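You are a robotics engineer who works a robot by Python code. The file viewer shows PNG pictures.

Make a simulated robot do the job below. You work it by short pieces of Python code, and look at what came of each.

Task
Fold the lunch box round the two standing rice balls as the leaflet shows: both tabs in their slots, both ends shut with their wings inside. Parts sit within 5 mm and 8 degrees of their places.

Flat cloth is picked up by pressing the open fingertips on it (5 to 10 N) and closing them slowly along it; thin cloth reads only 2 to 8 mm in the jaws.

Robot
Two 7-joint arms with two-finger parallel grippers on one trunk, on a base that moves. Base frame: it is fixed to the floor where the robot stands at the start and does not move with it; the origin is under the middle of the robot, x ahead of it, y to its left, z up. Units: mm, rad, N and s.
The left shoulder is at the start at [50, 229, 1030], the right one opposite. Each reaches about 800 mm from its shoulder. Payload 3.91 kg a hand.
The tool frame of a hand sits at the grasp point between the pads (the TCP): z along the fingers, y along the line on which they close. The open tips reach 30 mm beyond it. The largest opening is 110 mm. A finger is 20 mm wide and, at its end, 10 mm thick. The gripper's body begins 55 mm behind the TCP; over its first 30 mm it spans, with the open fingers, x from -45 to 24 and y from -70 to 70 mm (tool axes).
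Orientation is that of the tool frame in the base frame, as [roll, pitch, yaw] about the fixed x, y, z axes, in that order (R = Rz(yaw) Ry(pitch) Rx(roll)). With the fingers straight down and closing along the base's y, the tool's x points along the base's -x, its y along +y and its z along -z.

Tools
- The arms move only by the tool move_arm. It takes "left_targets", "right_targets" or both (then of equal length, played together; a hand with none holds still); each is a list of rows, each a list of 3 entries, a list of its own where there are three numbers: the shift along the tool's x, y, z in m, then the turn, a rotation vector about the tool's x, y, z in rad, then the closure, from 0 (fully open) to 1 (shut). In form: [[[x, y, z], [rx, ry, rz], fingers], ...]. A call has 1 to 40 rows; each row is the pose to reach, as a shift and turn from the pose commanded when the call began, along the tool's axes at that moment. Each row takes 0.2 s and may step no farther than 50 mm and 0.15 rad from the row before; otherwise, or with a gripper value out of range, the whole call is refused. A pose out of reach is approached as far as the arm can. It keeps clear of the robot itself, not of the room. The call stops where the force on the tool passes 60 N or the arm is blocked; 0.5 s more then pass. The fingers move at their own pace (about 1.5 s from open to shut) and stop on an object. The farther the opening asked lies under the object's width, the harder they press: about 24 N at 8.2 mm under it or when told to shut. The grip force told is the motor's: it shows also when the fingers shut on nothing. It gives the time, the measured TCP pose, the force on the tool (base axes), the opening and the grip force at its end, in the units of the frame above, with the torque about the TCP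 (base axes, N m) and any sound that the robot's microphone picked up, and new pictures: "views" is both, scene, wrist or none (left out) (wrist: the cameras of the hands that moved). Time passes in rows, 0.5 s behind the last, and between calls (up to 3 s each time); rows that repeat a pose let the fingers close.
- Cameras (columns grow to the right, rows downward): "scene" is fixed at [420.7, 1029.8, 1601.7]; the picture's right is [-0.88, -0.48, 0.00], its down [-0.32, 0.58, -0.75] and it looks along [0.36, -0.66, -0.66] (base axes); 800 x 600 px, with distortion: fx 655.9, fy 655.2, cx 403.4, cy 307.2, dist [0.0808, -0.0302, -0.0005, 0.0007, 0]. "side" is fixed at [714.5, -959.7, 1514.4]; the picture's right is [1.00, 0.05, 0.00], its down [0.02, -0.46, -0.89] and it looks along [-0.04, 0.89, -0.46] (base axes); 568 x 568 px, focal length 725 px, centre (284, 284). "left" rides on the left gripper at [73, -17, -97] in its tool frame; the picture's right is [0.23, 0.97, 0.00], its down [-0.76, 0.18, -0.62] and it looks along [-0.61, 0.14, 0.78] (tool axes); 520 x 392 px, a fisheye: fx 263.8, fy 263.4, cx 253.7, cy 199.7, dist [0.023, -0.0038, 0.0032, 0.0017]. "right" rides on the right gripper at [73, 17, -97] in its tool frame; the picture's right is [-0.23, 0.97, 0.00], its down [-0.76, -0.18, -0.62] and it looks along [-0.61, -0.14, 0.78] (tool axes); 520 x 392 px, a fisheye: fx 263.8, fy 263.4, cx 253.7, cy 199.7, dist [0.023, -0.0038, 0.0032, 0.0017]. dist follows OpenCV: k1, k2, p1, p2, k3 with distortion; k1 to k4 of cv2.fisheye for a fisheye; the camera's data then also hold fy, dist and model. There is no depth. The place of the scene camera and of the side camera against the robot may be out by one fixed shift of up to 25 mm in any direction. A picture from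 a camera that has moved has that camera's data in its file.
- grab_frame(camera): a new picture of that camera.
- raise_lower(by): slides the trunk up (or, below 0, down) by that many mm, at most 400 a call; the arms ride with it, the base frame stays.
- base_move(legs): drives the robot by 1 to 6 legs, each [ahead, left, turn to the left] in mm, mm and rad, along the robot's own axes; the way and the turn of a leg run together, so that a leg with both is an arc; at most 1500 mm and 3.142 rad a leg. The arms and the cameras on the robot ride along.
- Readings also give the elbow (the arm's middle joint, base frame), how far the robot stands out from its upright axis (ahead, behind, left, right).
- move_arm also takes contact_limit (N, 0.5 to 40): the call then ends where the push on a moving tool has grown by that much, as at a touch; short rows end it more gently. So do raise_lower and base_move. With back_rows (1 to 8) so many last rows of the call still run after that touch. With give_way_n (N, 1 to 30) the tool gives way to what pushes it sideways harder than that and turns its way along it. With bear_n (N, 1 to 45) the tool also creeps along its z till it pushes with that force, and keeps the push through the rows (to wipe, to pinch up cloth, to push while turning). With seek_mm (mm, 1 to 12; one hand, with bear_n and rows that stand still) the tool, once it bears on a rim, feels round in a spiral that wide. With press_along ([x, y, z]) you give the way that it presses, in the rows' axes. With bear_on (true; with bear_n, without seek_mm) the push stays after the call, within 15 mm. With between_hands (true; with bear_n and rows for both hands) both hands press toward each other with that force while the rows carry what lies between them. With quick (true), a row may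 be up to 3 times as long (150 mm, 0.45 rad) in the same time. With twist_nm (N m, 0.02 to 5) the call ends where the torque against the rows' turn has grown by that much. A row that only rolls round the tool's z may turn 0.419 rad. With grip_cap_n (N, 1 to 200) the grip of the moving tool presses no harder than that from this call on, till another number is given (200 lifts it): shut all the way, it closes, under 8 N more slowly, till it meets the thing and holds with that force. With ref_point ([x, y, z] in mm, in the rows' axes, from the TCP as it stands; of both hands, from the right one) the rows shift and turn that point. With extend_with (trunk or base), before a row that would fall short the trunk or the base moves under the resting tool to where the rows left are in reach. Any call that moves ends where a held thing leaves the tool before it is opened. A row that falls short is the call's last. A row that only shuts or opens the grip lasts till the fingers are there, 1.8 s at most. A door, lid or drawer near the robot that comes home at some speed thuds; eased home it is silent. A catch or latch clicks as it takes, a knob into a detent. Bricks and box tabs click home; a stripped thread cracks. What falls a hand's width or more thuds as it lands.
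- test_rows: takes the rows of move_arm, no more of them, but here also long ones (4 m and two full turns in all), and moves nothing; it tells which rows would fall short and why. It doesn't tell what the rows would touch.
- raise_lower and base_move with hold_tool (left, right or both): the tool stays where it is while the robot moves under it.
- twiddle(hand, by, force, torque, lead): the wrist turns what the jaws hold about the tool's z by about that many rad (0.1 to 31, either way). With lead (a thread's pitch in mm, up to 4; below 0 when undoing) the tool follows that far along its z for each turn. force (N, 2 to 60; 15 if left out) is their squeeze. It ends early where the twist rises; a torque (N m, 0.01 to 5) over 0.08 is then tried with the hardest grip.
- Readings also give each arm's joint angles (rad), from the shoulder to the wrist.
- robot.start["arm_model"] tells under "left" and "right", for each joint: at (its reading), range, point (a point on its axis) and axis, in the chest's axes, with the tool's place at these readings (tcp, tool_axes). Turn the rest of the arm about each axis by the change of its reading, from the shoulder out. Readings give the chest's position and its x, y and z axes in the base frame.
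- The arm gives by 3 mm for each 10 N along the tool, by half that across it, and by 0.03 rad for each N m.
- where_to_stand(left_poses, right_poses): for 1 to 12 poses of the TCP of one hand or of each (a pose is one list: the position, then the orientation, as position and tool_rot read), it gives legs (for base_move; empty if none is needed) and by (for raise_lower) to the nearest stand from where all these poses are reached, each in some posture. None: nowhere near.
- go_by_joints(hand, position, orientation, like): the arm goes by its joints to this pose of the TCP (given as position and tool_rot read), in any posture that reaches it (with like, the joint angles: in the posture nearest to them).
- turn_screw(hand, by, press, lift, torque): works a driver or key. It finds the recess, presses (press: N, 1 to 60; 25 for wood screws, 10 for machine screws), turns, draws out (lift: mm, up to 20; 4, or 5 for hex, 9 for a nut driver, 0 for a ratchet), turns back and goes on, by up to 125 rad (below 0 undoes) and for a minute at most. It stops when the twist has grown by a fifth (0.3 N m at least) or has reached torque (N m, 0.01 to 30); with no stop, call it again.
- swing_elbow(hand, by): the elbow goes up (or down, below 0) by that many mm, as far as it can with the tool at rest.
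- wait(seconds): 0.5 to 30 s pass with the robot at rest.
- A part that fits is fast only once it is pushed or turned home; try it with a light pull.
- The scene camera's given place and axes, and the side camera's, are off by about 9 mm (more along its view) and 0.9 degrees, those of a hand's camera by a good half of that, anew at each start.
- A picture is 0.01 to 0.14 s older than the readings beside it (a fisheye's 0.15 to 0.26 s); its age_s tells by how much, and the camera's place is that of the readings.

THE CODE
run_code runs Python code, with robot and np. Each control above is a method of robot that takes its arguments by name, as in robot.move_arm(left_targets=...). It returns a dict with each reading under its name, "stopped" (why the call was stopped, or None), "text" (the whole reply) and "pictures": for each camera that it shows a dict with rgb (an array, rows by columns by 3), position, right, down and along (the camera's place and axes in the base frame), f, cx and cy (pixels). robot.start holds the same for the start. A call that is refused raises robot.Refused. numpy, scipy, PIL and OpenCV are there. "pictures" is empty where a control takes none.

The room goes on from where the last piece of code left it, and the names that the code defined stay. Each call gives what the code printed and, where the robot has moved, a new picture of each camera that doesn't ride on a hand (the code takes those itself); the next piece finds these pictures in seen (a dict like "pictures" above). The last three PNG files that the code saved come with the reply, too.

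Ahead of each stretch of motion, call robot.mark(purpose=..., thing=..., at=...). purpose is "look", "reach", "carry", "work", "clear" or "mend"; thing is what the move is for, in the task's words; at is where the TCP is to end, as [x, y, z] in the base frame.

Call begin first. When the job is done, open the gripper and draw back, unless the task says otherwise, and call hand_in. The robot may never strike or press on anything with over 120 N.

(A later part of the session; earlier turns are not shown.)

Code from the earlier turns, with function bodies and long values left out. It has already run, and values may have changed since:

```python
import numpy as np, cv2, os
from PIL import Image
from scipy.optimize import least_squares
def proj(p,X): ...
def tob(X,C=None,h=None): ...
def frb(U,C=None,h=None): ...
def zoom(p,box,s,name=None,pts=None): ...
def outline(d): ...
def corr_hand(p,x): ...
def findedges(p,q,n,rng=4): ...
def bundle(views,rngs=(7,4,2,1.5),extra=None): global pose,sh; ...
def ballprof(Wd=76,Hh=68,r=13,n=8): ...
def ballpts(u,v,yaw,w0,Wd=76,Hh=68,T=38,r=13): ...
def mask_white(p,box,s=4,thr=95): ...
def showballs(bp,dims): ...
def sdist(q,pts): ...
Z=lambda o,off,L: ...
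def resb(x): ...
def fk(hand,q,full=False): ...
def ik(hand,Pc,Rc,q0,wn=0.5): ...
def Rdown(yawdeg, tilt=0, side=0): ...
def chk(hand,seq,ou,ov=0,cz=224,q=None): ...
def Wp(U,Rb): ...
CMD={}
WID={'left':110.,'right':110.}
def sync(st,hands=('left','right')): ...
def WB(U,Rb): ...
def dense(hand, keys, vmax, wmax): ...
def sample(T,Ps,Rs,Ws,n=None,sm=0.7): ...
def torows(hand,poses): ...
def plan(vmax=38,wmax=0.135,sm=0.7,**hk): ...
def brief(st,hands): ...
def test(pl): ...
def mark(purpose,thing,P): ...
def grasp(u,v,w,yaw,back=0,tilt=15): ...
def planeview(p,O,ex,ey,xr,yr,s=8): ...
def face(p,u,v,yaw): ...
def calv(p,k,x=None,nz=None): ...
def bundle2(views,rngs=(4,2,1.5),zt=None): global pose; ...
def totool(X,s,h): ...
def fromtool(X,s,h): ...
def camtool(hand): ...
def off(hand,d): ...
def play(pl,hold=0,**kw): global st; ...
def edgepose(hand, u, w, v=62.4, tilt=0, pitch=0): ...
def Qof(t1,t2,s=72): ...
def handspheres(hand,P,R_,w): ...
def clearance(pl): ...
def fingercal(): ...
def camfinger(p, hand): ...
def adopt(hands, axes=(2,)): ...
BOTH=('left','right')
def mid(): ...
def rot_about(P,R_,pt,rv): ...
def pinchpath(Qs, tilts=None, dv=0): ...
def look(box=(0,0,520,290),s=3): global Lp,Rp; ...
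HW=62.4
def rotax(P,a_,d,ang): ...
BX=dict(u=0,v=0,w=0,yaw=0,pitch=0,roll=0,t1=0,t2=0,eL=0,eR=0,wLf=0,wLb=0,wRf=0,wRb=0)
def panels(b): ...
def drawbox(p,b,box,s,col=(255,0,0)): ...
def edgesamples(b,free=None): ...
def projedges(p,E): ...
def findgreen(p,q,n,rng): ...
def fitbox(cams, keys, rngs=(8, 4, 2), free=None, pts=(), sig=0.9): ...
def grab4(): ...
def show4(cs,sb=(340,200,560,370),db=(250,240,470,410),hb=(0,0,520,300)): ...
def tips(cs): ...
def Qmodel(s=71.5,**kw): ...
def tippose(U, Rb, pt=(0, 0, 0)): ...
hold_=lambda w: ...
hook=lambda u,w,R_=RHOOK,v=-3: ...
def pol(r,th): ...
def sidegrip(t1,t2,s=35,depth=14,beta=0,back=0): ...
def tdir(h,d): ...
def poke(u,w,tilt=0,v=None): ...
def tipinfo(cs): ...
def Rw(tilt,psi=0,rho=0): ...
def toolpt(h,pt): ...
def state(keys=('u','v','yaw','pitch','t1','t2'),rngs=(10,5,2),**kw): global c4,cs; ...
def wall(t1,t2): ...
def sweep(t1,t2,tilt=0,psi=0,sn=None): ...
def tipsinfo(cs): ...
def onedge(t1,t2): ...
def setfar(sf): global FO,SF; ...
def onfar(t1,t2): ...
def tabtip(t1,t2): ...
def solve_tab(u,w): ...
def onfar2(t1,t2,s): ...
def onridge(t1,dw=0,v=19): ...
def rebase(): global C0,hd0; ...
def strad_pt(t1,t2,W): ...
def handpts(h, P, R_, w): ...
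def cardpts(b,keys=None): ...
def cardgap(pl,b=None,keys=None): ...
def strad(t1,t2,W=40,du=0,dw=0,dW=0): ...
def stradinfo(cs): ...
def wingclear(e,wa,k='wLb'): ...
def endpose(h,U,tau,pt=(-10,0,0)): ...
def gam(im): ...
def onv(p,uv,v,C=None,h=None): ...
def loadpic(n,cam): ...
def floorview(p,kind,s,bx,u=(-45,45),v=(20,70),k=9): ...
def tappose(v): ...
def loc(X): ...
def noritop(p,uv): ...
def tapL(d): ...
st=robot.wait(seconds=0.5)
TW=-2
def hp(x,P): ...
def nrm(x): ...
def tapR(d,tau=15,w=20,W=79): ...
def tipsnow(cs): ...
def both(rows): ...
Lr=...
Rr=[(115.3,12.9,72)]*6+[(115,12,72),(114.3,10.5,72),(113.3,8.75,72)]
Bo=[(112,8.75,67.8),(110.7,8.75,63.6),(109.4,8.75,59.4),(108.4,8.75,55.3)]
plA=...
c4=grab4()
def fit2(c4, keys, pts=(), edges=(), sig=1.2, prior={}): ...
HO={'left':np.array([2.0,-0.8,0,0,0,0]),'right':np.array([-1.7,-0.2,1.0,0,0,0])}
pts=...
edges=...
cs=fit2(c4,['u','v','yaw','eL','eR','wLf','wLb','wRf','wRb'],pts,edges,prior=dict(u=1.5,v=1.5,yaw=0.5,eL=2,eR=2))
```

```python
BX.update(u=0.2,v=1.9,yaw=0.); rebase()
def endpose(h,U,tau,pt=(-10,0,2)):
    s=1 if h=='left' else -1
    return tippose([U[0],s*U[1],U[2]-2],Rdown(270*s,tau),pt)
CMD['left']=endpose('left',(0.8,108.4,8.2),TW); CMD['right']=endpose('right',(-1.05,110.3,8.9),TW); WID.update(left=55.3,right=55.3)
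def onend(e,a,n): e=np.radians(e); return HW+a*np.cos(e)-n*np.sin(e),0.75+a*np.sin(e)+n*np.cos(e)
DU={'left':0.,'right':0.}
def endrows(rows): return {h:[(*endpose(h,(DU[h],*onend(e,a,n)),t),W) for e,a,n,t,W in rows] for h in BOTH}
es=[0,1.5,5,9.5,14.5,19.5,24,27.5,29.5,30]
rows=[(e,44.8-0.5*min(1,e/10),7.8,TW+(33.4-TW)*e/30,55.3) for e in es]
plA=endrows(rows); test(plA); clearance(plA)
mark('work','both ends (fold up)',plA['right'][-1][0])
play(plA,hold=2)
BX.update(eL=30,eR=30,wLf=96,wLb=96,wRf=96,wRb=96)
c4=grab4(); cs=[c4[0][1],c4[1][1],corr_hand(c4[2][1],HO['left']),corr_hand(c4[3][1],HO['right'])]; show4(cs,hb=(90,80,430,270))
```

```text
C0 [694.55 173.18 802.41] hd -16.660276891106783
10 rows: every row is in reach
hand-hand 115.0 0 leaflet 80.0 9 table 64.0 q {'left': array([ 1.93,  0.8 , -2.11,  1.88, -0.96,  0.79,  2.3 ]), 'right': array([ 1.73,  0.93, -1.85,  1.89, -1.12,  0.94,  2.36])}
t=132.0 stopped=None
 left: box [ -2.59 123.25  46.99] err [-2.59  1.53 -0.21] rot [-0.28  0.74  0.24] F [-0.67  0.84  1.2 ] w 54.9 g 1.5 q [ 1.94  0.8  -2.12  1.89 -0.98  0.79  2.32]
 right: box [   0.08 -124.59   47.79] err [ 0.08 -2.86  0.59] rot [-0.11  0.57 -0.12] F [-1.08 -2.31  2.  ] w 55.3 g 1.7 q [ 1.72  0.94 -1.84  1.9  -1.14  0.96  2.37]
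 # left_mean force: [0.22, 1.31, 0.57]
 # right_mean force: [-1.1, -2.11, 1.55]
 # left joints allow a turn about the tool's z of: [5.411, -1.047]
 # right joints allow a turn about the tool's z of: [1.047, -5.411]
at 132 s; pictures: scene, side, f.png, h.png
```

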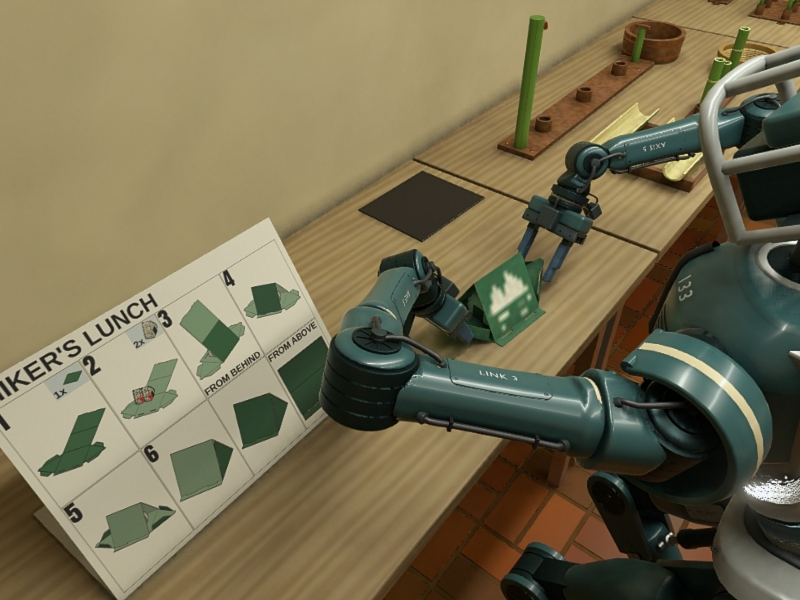

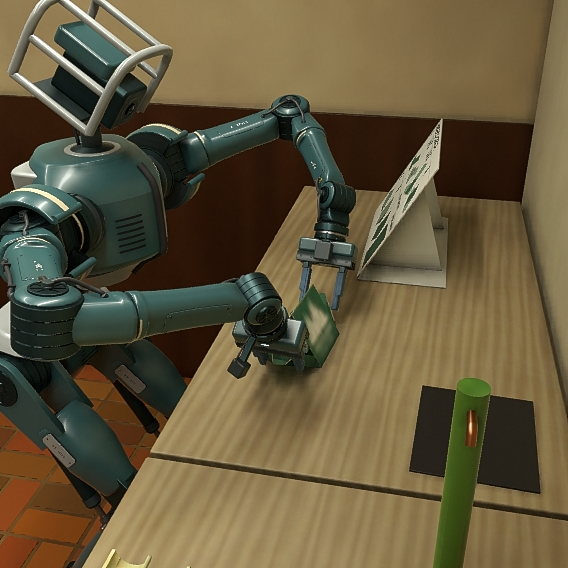

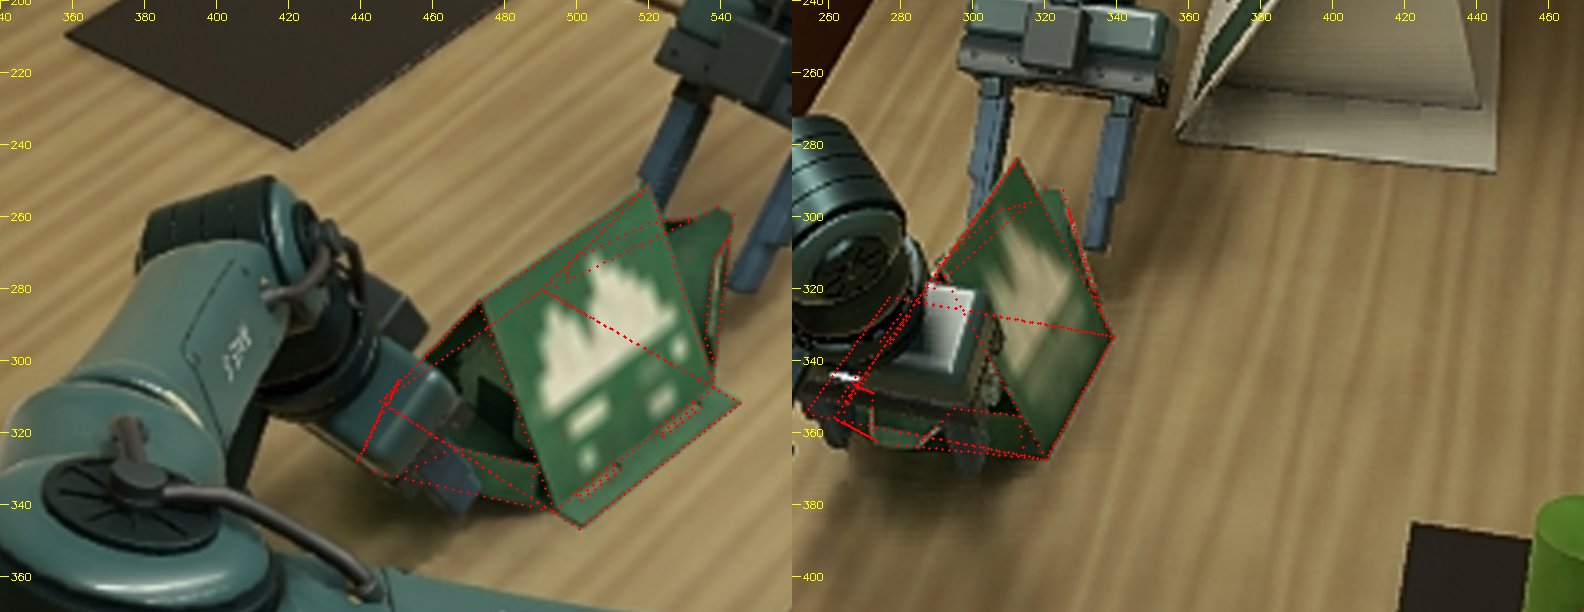

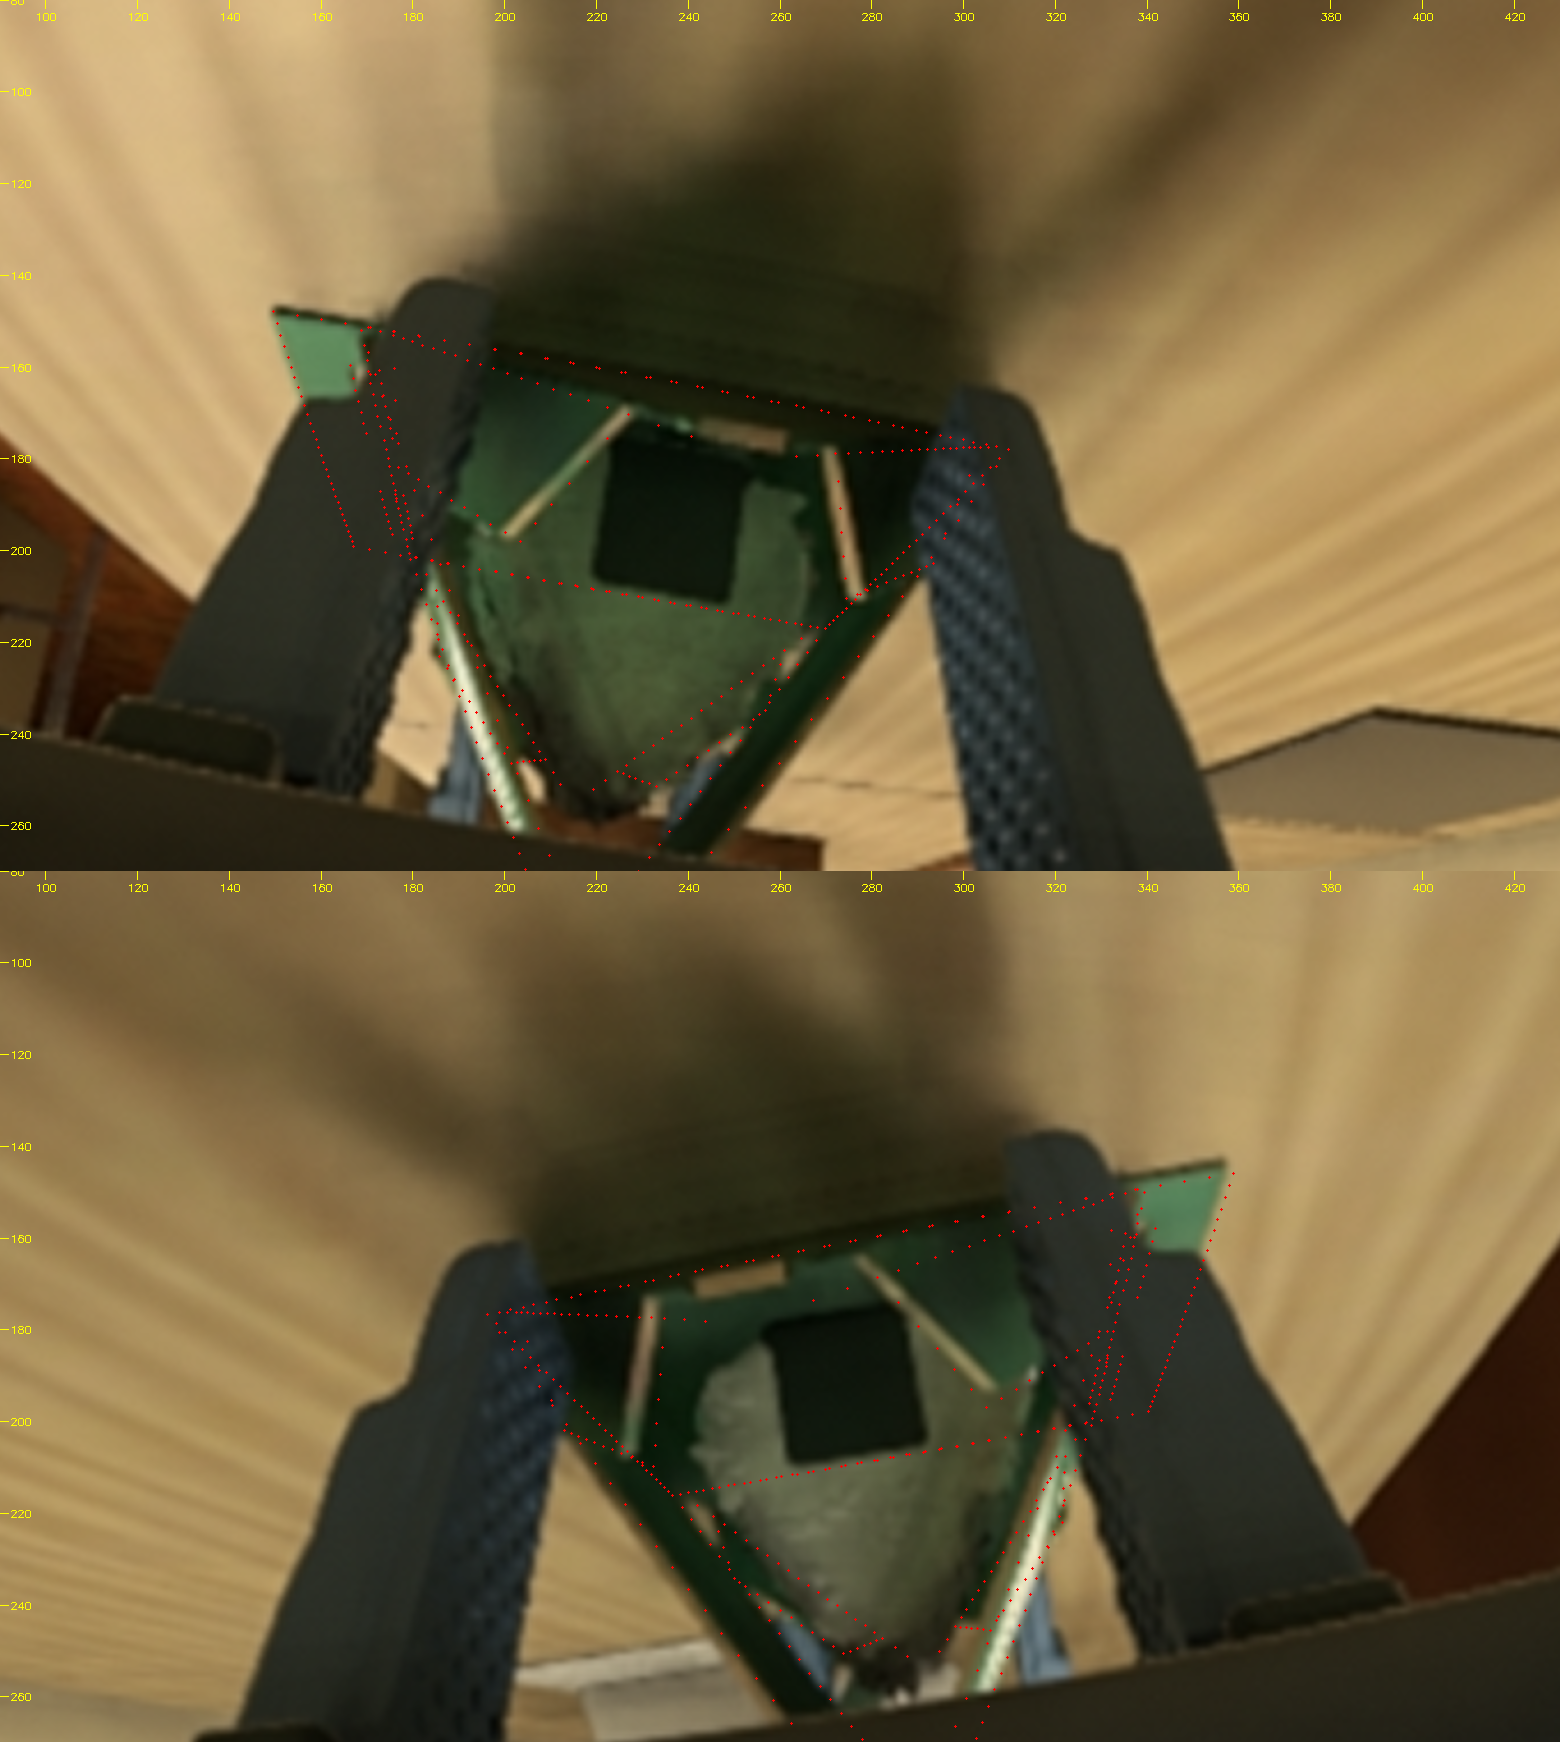

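```python
def gam2(im): return np.clip((im/255.)**0.55*330,0,255).astype(np.uint8)
Image.fromarray(gam2(np.vstack([zoom(c4[2][1],(140,135,320,240),8.8),zoom(c4[3][1],(190,132,370,237),8.8)]))).save('f.png')
Image.fromarray(gam(np.hstack([zoom(c4[0][1],(450,275,510,355),11),zoom(c4[0][1],(505,245,565,325),11)]))).save('h.png')
```

```text
at 132 s; pictures: f.png, h.png
```

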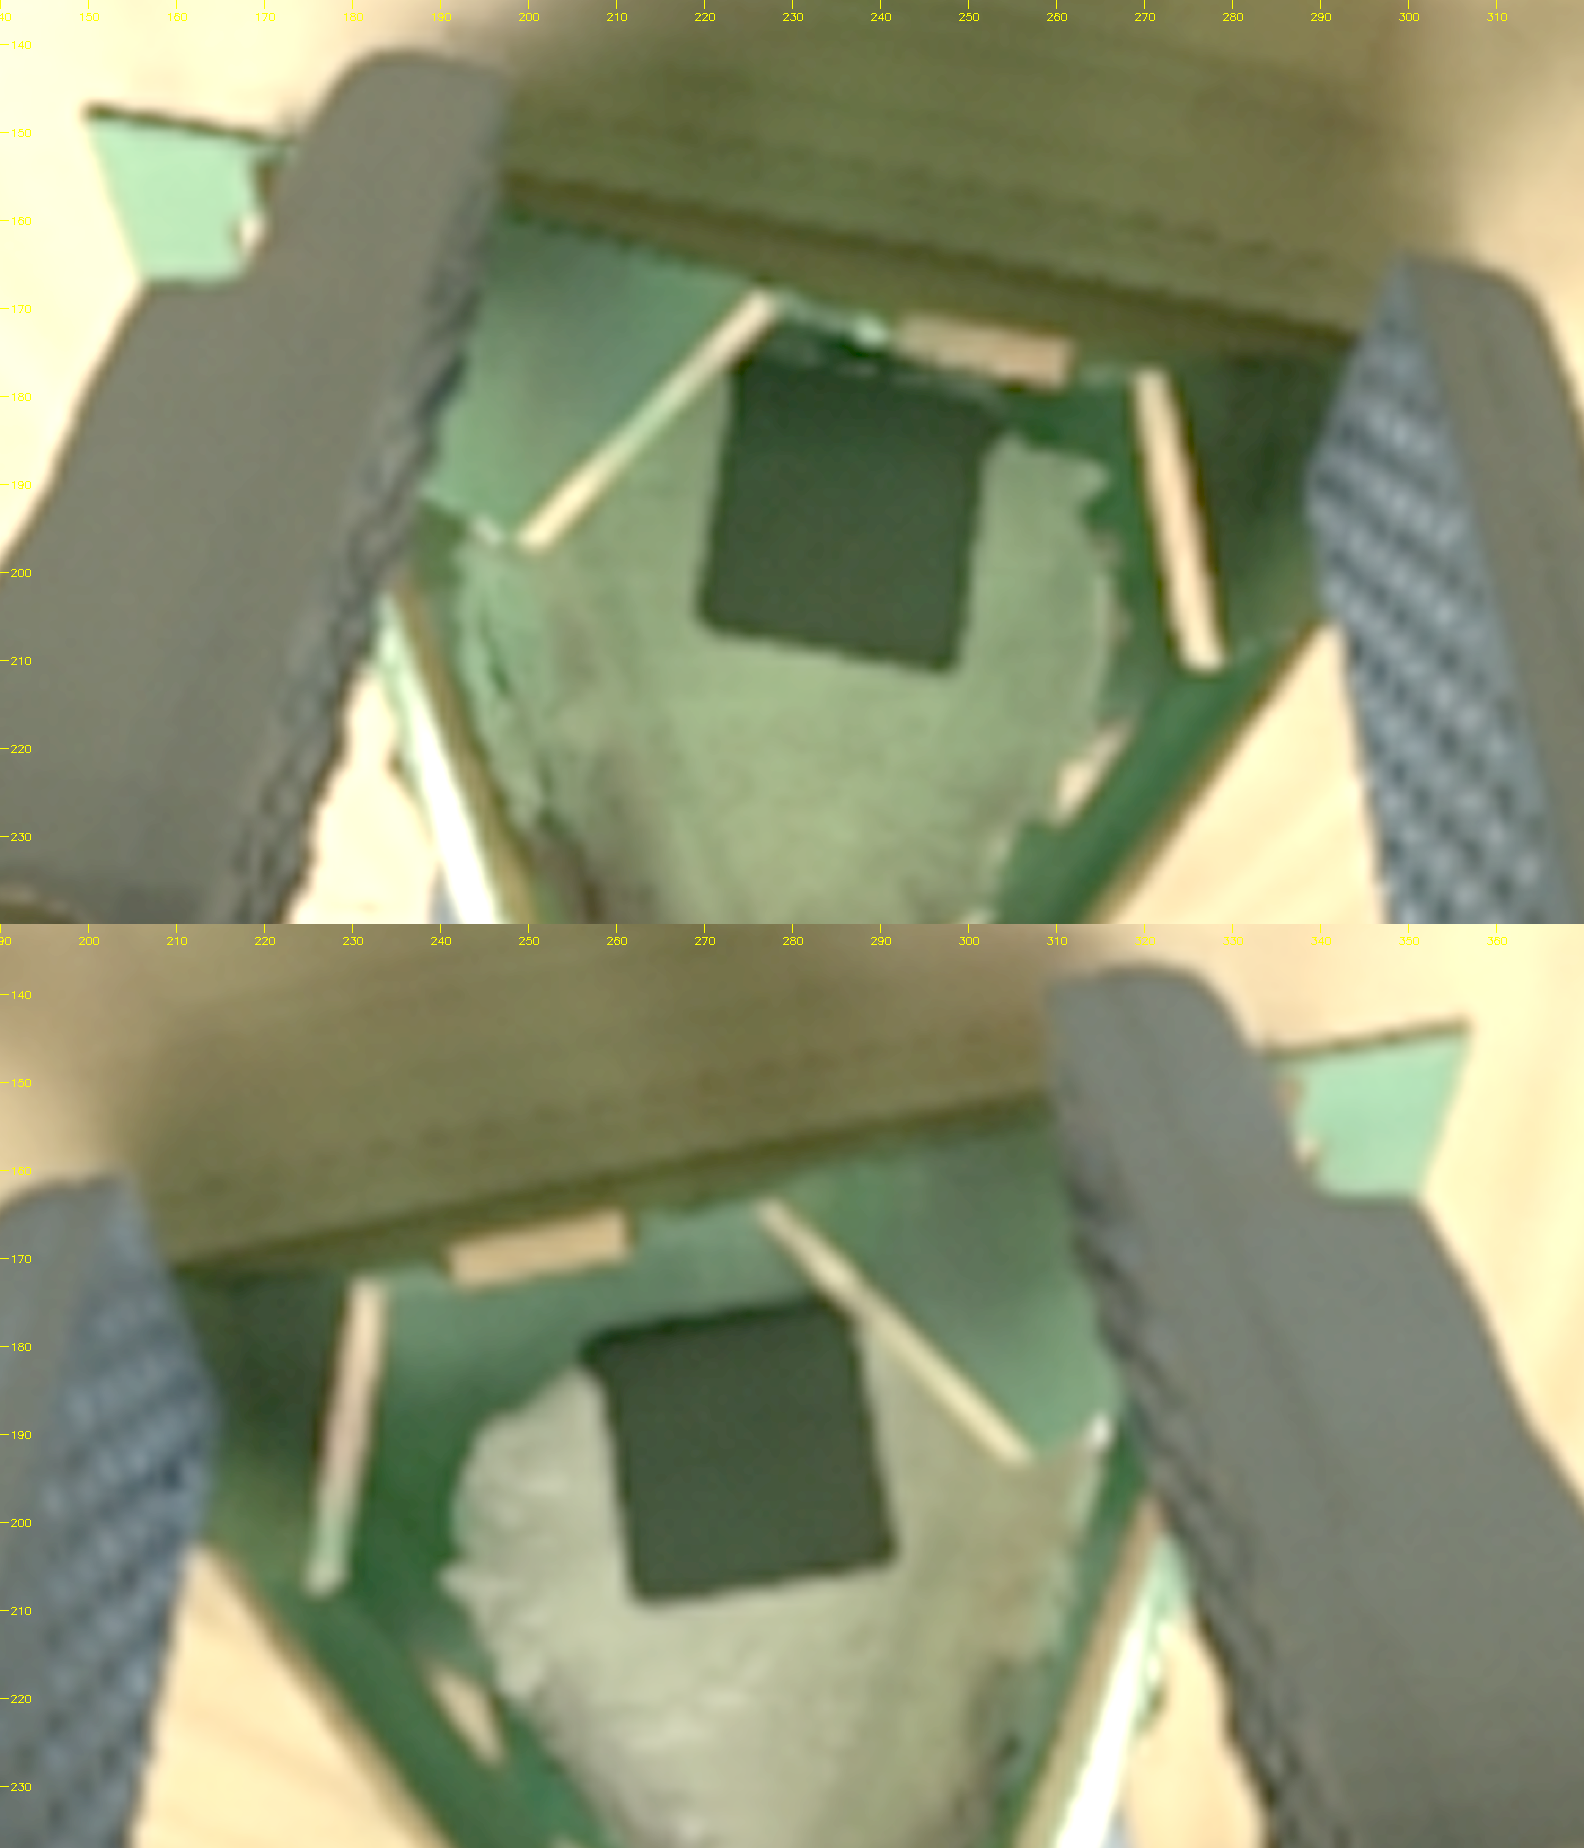

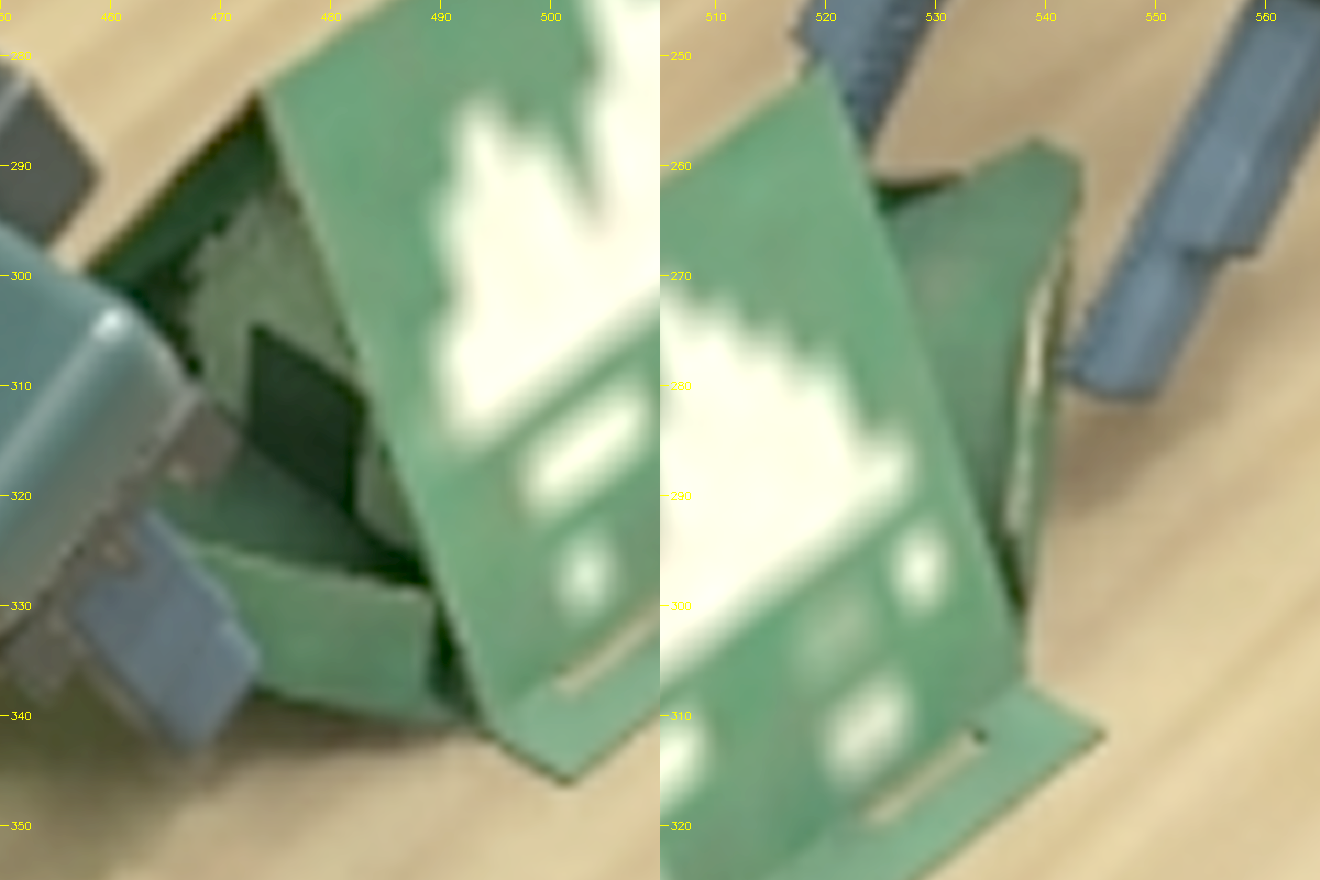

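```python
pts=[(2,'base',0,(149.6,147.7)),(2,'endL',3,(242.3,173)),(2,'endL',4,(261.7,176.5)),(2,'wLf',3,(227.3,168.5)),(2,'wLb',3,(270.5,177)),(2,'wLf',2,(200,197.3)),(2,'wLb',2,(276.7,211.2)),
     (3,'base',3,(357.3,143.3)),(3,'endR',3,(261,167.3)),(3,'endR',4,(241.3,171)),(3,'wRf',3,(276.3,163.6)),(3,'wRb',3,(232,172.6)),(3,'wRf',2,(306.3,193)),(3,'wRb',2,(226.5,208.3)),
     (0,'front',0,(473.6,283.3)),(0,'front',11,(519.5,250.5)),(0,'base',0,(501.7,346.3)),(0,'base',3,(545.7,311.8)),(0,'wLf',1,(489.3,329.3)),(0,'endR',4,(539,257.5)),(0,'endR',3,(543.3,260))]
edges=[(2,'front',0,1,(186,202)),(2,'front',0,1,(199,238)),(2,'back',0,1,(289.5,207)),(2,'back',0,1,(266,238)),(3,'back',3,2,(214,204)),(3,'back',3,2,(240.5,236)),(3,'front',10,11,(320.3,199)),(3,'front',10,11,(306.5,236)),(2,'wLf',1,2,(188,191.5)),(2,'wLb',1,2,(286,206.5))]
cs=fit2(c4,['u','v','yaw','eL','eR','wLf','wLb','wRf','wRb'],pts,edges,prior=dict(u=1.5,v=1.5,yaw=0.5),sig=1.5)
def panelinfo(cs):
    for i,h,k in((2,'left','eL'),(3,'right','eR')):
        Pt,Rt=camfinger(cs[i],h); e=np.radians(BX[k])
        for nm,X in(('cam',loc(tob(Pt+Rt@[-10,0,30]))),('read',loc(tob(fromtool([-10,0,30],st,h)))+[0,0,2]),('cmd',loc(toolpt(h,(-10,0,2)))+[0,0,2])):
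            y,z=abs(X[1])-HW,X[2]-0.75; print(h,nm,X,'a %.1f n %.1f'%(y*np.cos(e)+z*np.sin(e),-y*np.sin(e)+z*np.cos(e)))
panelinfo(cs); show4(cs,hb=(130,120,380,250))
pn=panels(BX)
for ci,k,j,uv in pts: print(ci,k,j,proj(cs[ci],frb(pn[k][j]))[0]-uv,end='; ')
```

```text
rms 0.64 {'u': (0.5, 0.5), 'v': (-0.8, 0.6), 'yaw': (0.4, 0.2), 'eL': (29.2, 0.4), 'eR': (28.9, 0.4), 'wLf': (89.7, 1.2), 'wLb': (91.9, 1.1), 'wRf': (88.1, 1.2), 'wRb': (90.2, 1.5)} [-0.24  0.06  0.18  0.11  1.02 -1.58]
left cam [-0.3  99.4  30.34] a 46.7 n 7.8
left read [-2.27 99.47 29.13] a 46.2 n 6.7
left cmd [ 0.21 97.67 29.65] a 44.9 n 8.0
right cam [ -0.34 -99.15  30.7 ] a 46.7 n 8.4
right read [ -1.16 -99.11  30.  ] a 46.3 n 7.9
right cmd [ -1.13 -96.06  29.65] a 43.4 n 9.0
2 base 0 [0.33 0.75]; 2 endL 3 [-2.06 -0.14]; 2 endL 4 [1.46 0.66]; 2 wLf 3 [-0.68  0.07]; 2 wLb 3 [1.29 0.06]; 2 wLf 2 [-0.13 -0.14]; 2 wLb 2 [ 0.  -0.9]; 3 base 3 [-0.48  0.63]; 3 endR 3 [1.48 0.1 ]; 3 endR 4 [-2.14  1.07]; 3 wRf 3 [ 0.62 -0.3 ]; 3 wRb 3 [-0.98 -0.12]; 3 wRf 2 [-0.03 -0.19]; 3 wRb 2 [-0.13 -1.06]; 0 front 0 [-0.38  0.52]; 0 front 11 [0.49 0.88]; 0 base 0 [-0.34  0.2 ]; 0 base 3 [-0.16 -0.46]; 0 wLf 1 [-0.03  0.37]; 0 endR 4 [ 0.01 -0.38]; 0 endR 3 [ 0.25 -0.53];
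at 132 s; pictures: f.png, h.png
```

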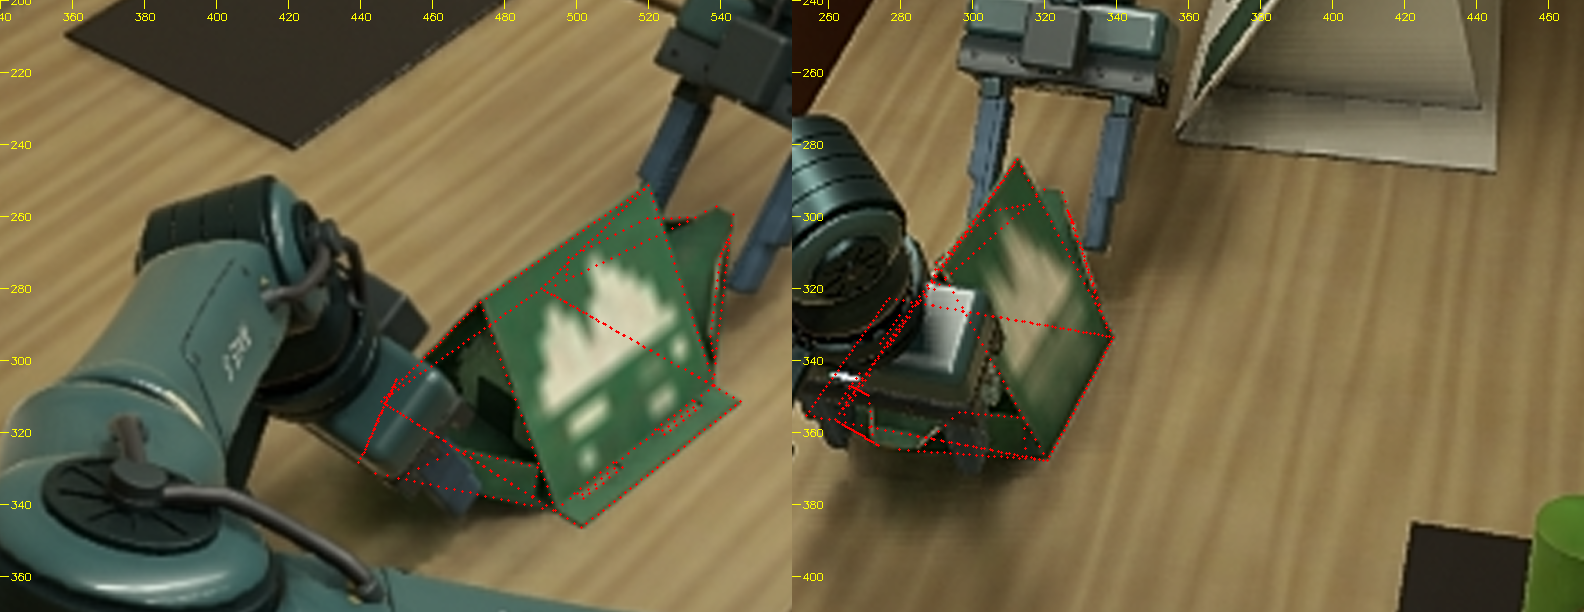

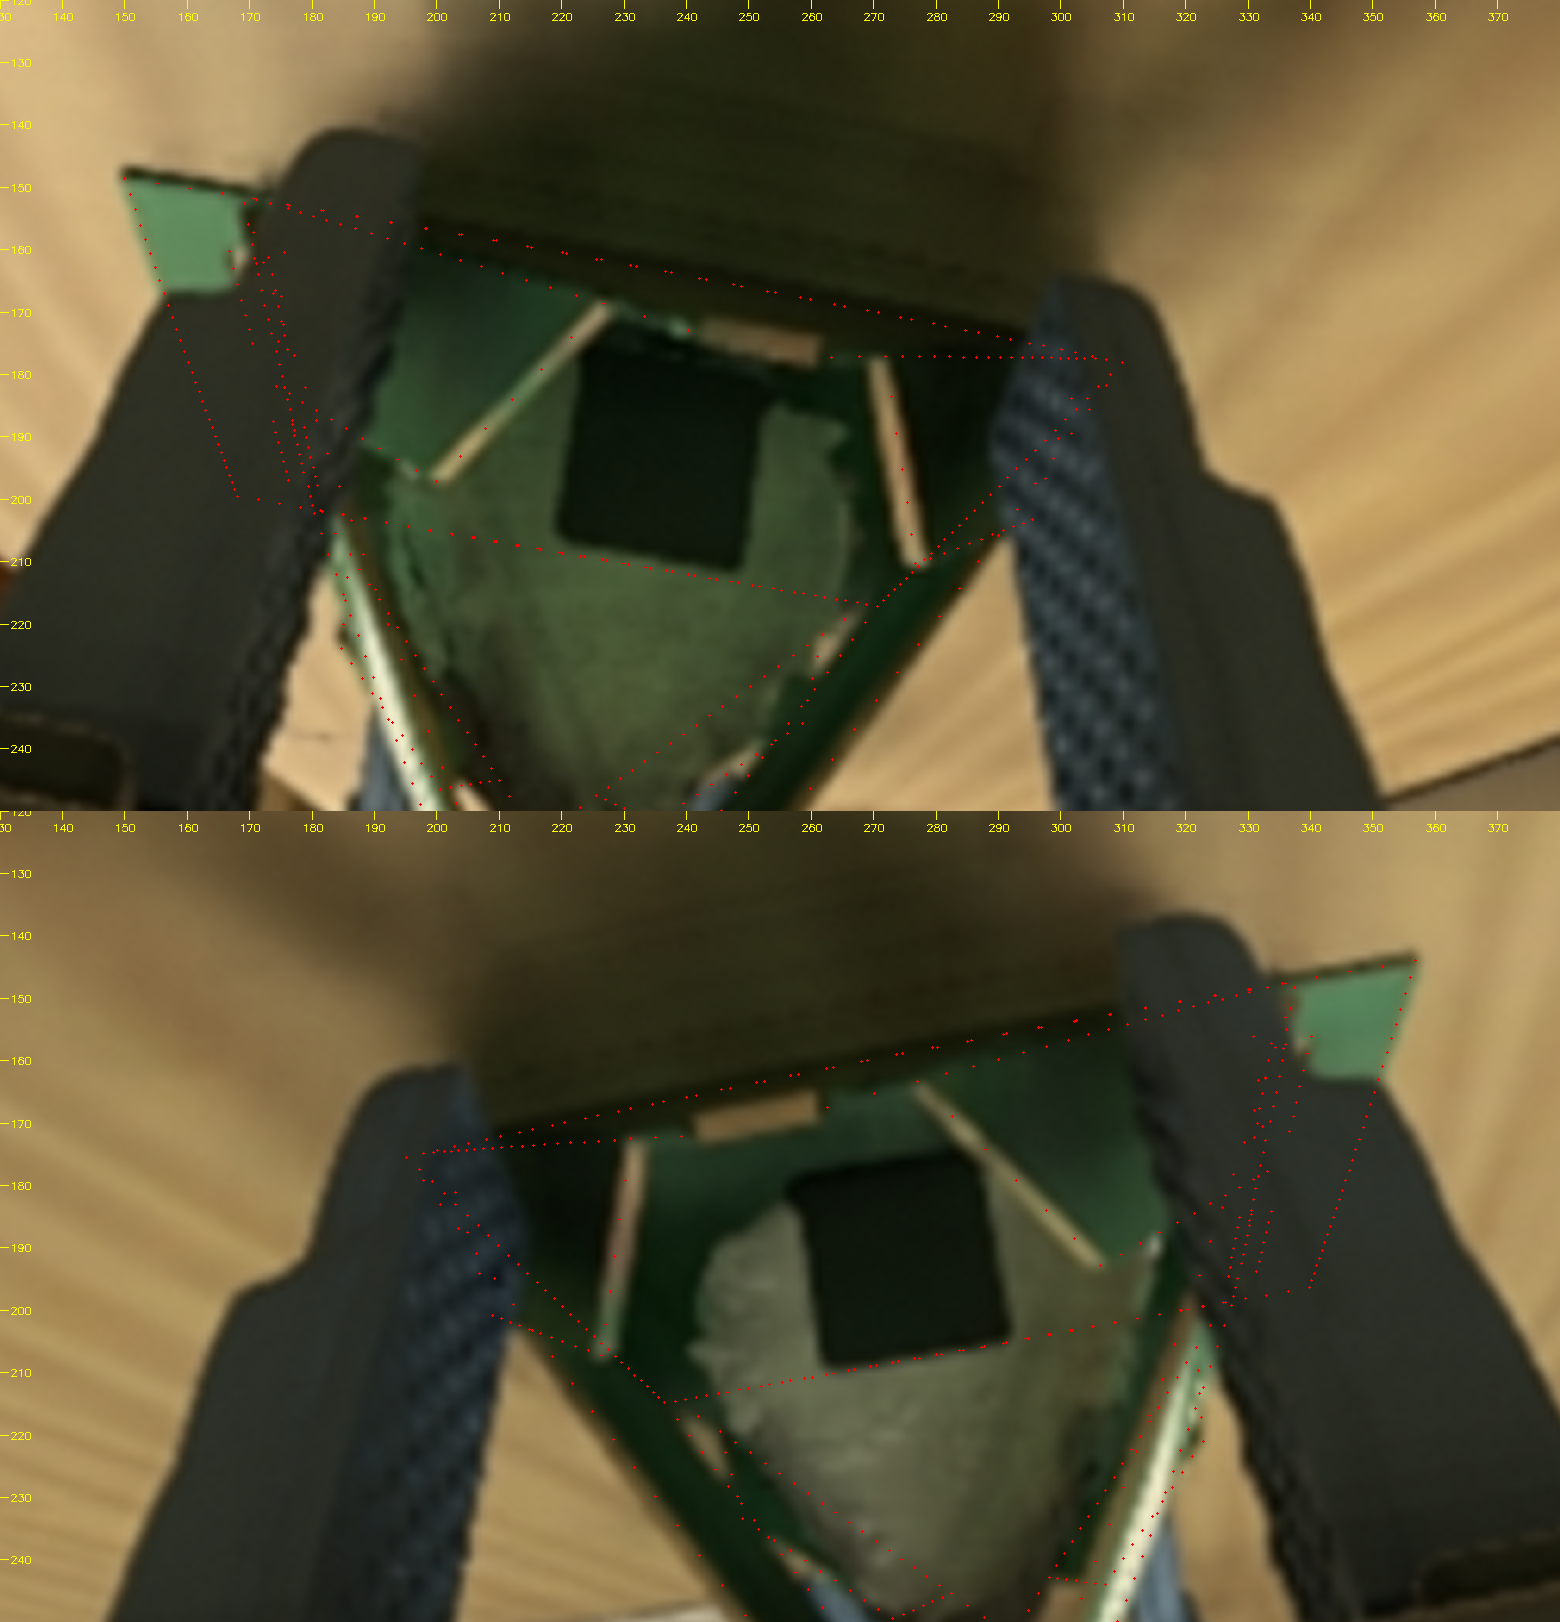

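```python
BX.update(u=0.2,v=-0.5,yaw=0.1); rebase()
CMD['left']=endpose('left',(-0.4,99.0,30.0),32.8); CMD['right']=endpose('right',(-0.5,98.8,30.4),32.8)
rows=[(30,46.0,8.3,32.6,51.5),(30.5,45.8,8.3,32.1,47.6)]
plA=endrows(rows)
play(plA,hold=3)
BX.update(eL=30,eR=30,wLf=105,wLb=105,wRf=105,wRb=105)
c4=grab4()
Image.fromarray(gam2(np.vstack([zoom(c4[2][1],(140,135,320,240),8.8),zoom(c4[3][1],(190,132,370,237),8.8)]))).save('f.png')
Image.fromarray(gam(np.hstack([zoom(c4[0][1],(450,275,510,355),11),zoom(c4[0][1],(505,245,565,325),11)]))).save('h.png')
```

```text
C0 [694.59 172.64 802.41] hd -16.56027689110678
t=133.6 stopped=None
 left: box [ -2.16 120.96  48.69] err [-2.16 -1.1  -0.56] rot [-0.32  0.36  0.28] F [0.6 0.8 0.2] w 47.3 g 0.2 q [ 1.95  0.78 -2.12  1.89 -0.99  0.79  2.33]
 right: box [   0.21 -119.96   49.49] err [0.21 2.11 0.24] rot [-0.14 -0.04  0.01] F [-0.11 -1.39  0.  ] w 47.5 g 0.1 q [ 1.73  0.93 -1.84  1.89 -1.14  0.96  2.38]
 # left_mean force: [0.31, 1.13, 0.76]
 # right_mean force: [-0.22, -1.18, 0.58]
 # left joints allow a turn about the tool's z of: [5.411, -1.047]
 # right joints allow a turn about the tool's z of: [1.047, -5.411]
at 134 s; pictures: scene, side, f.png, h.png
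```

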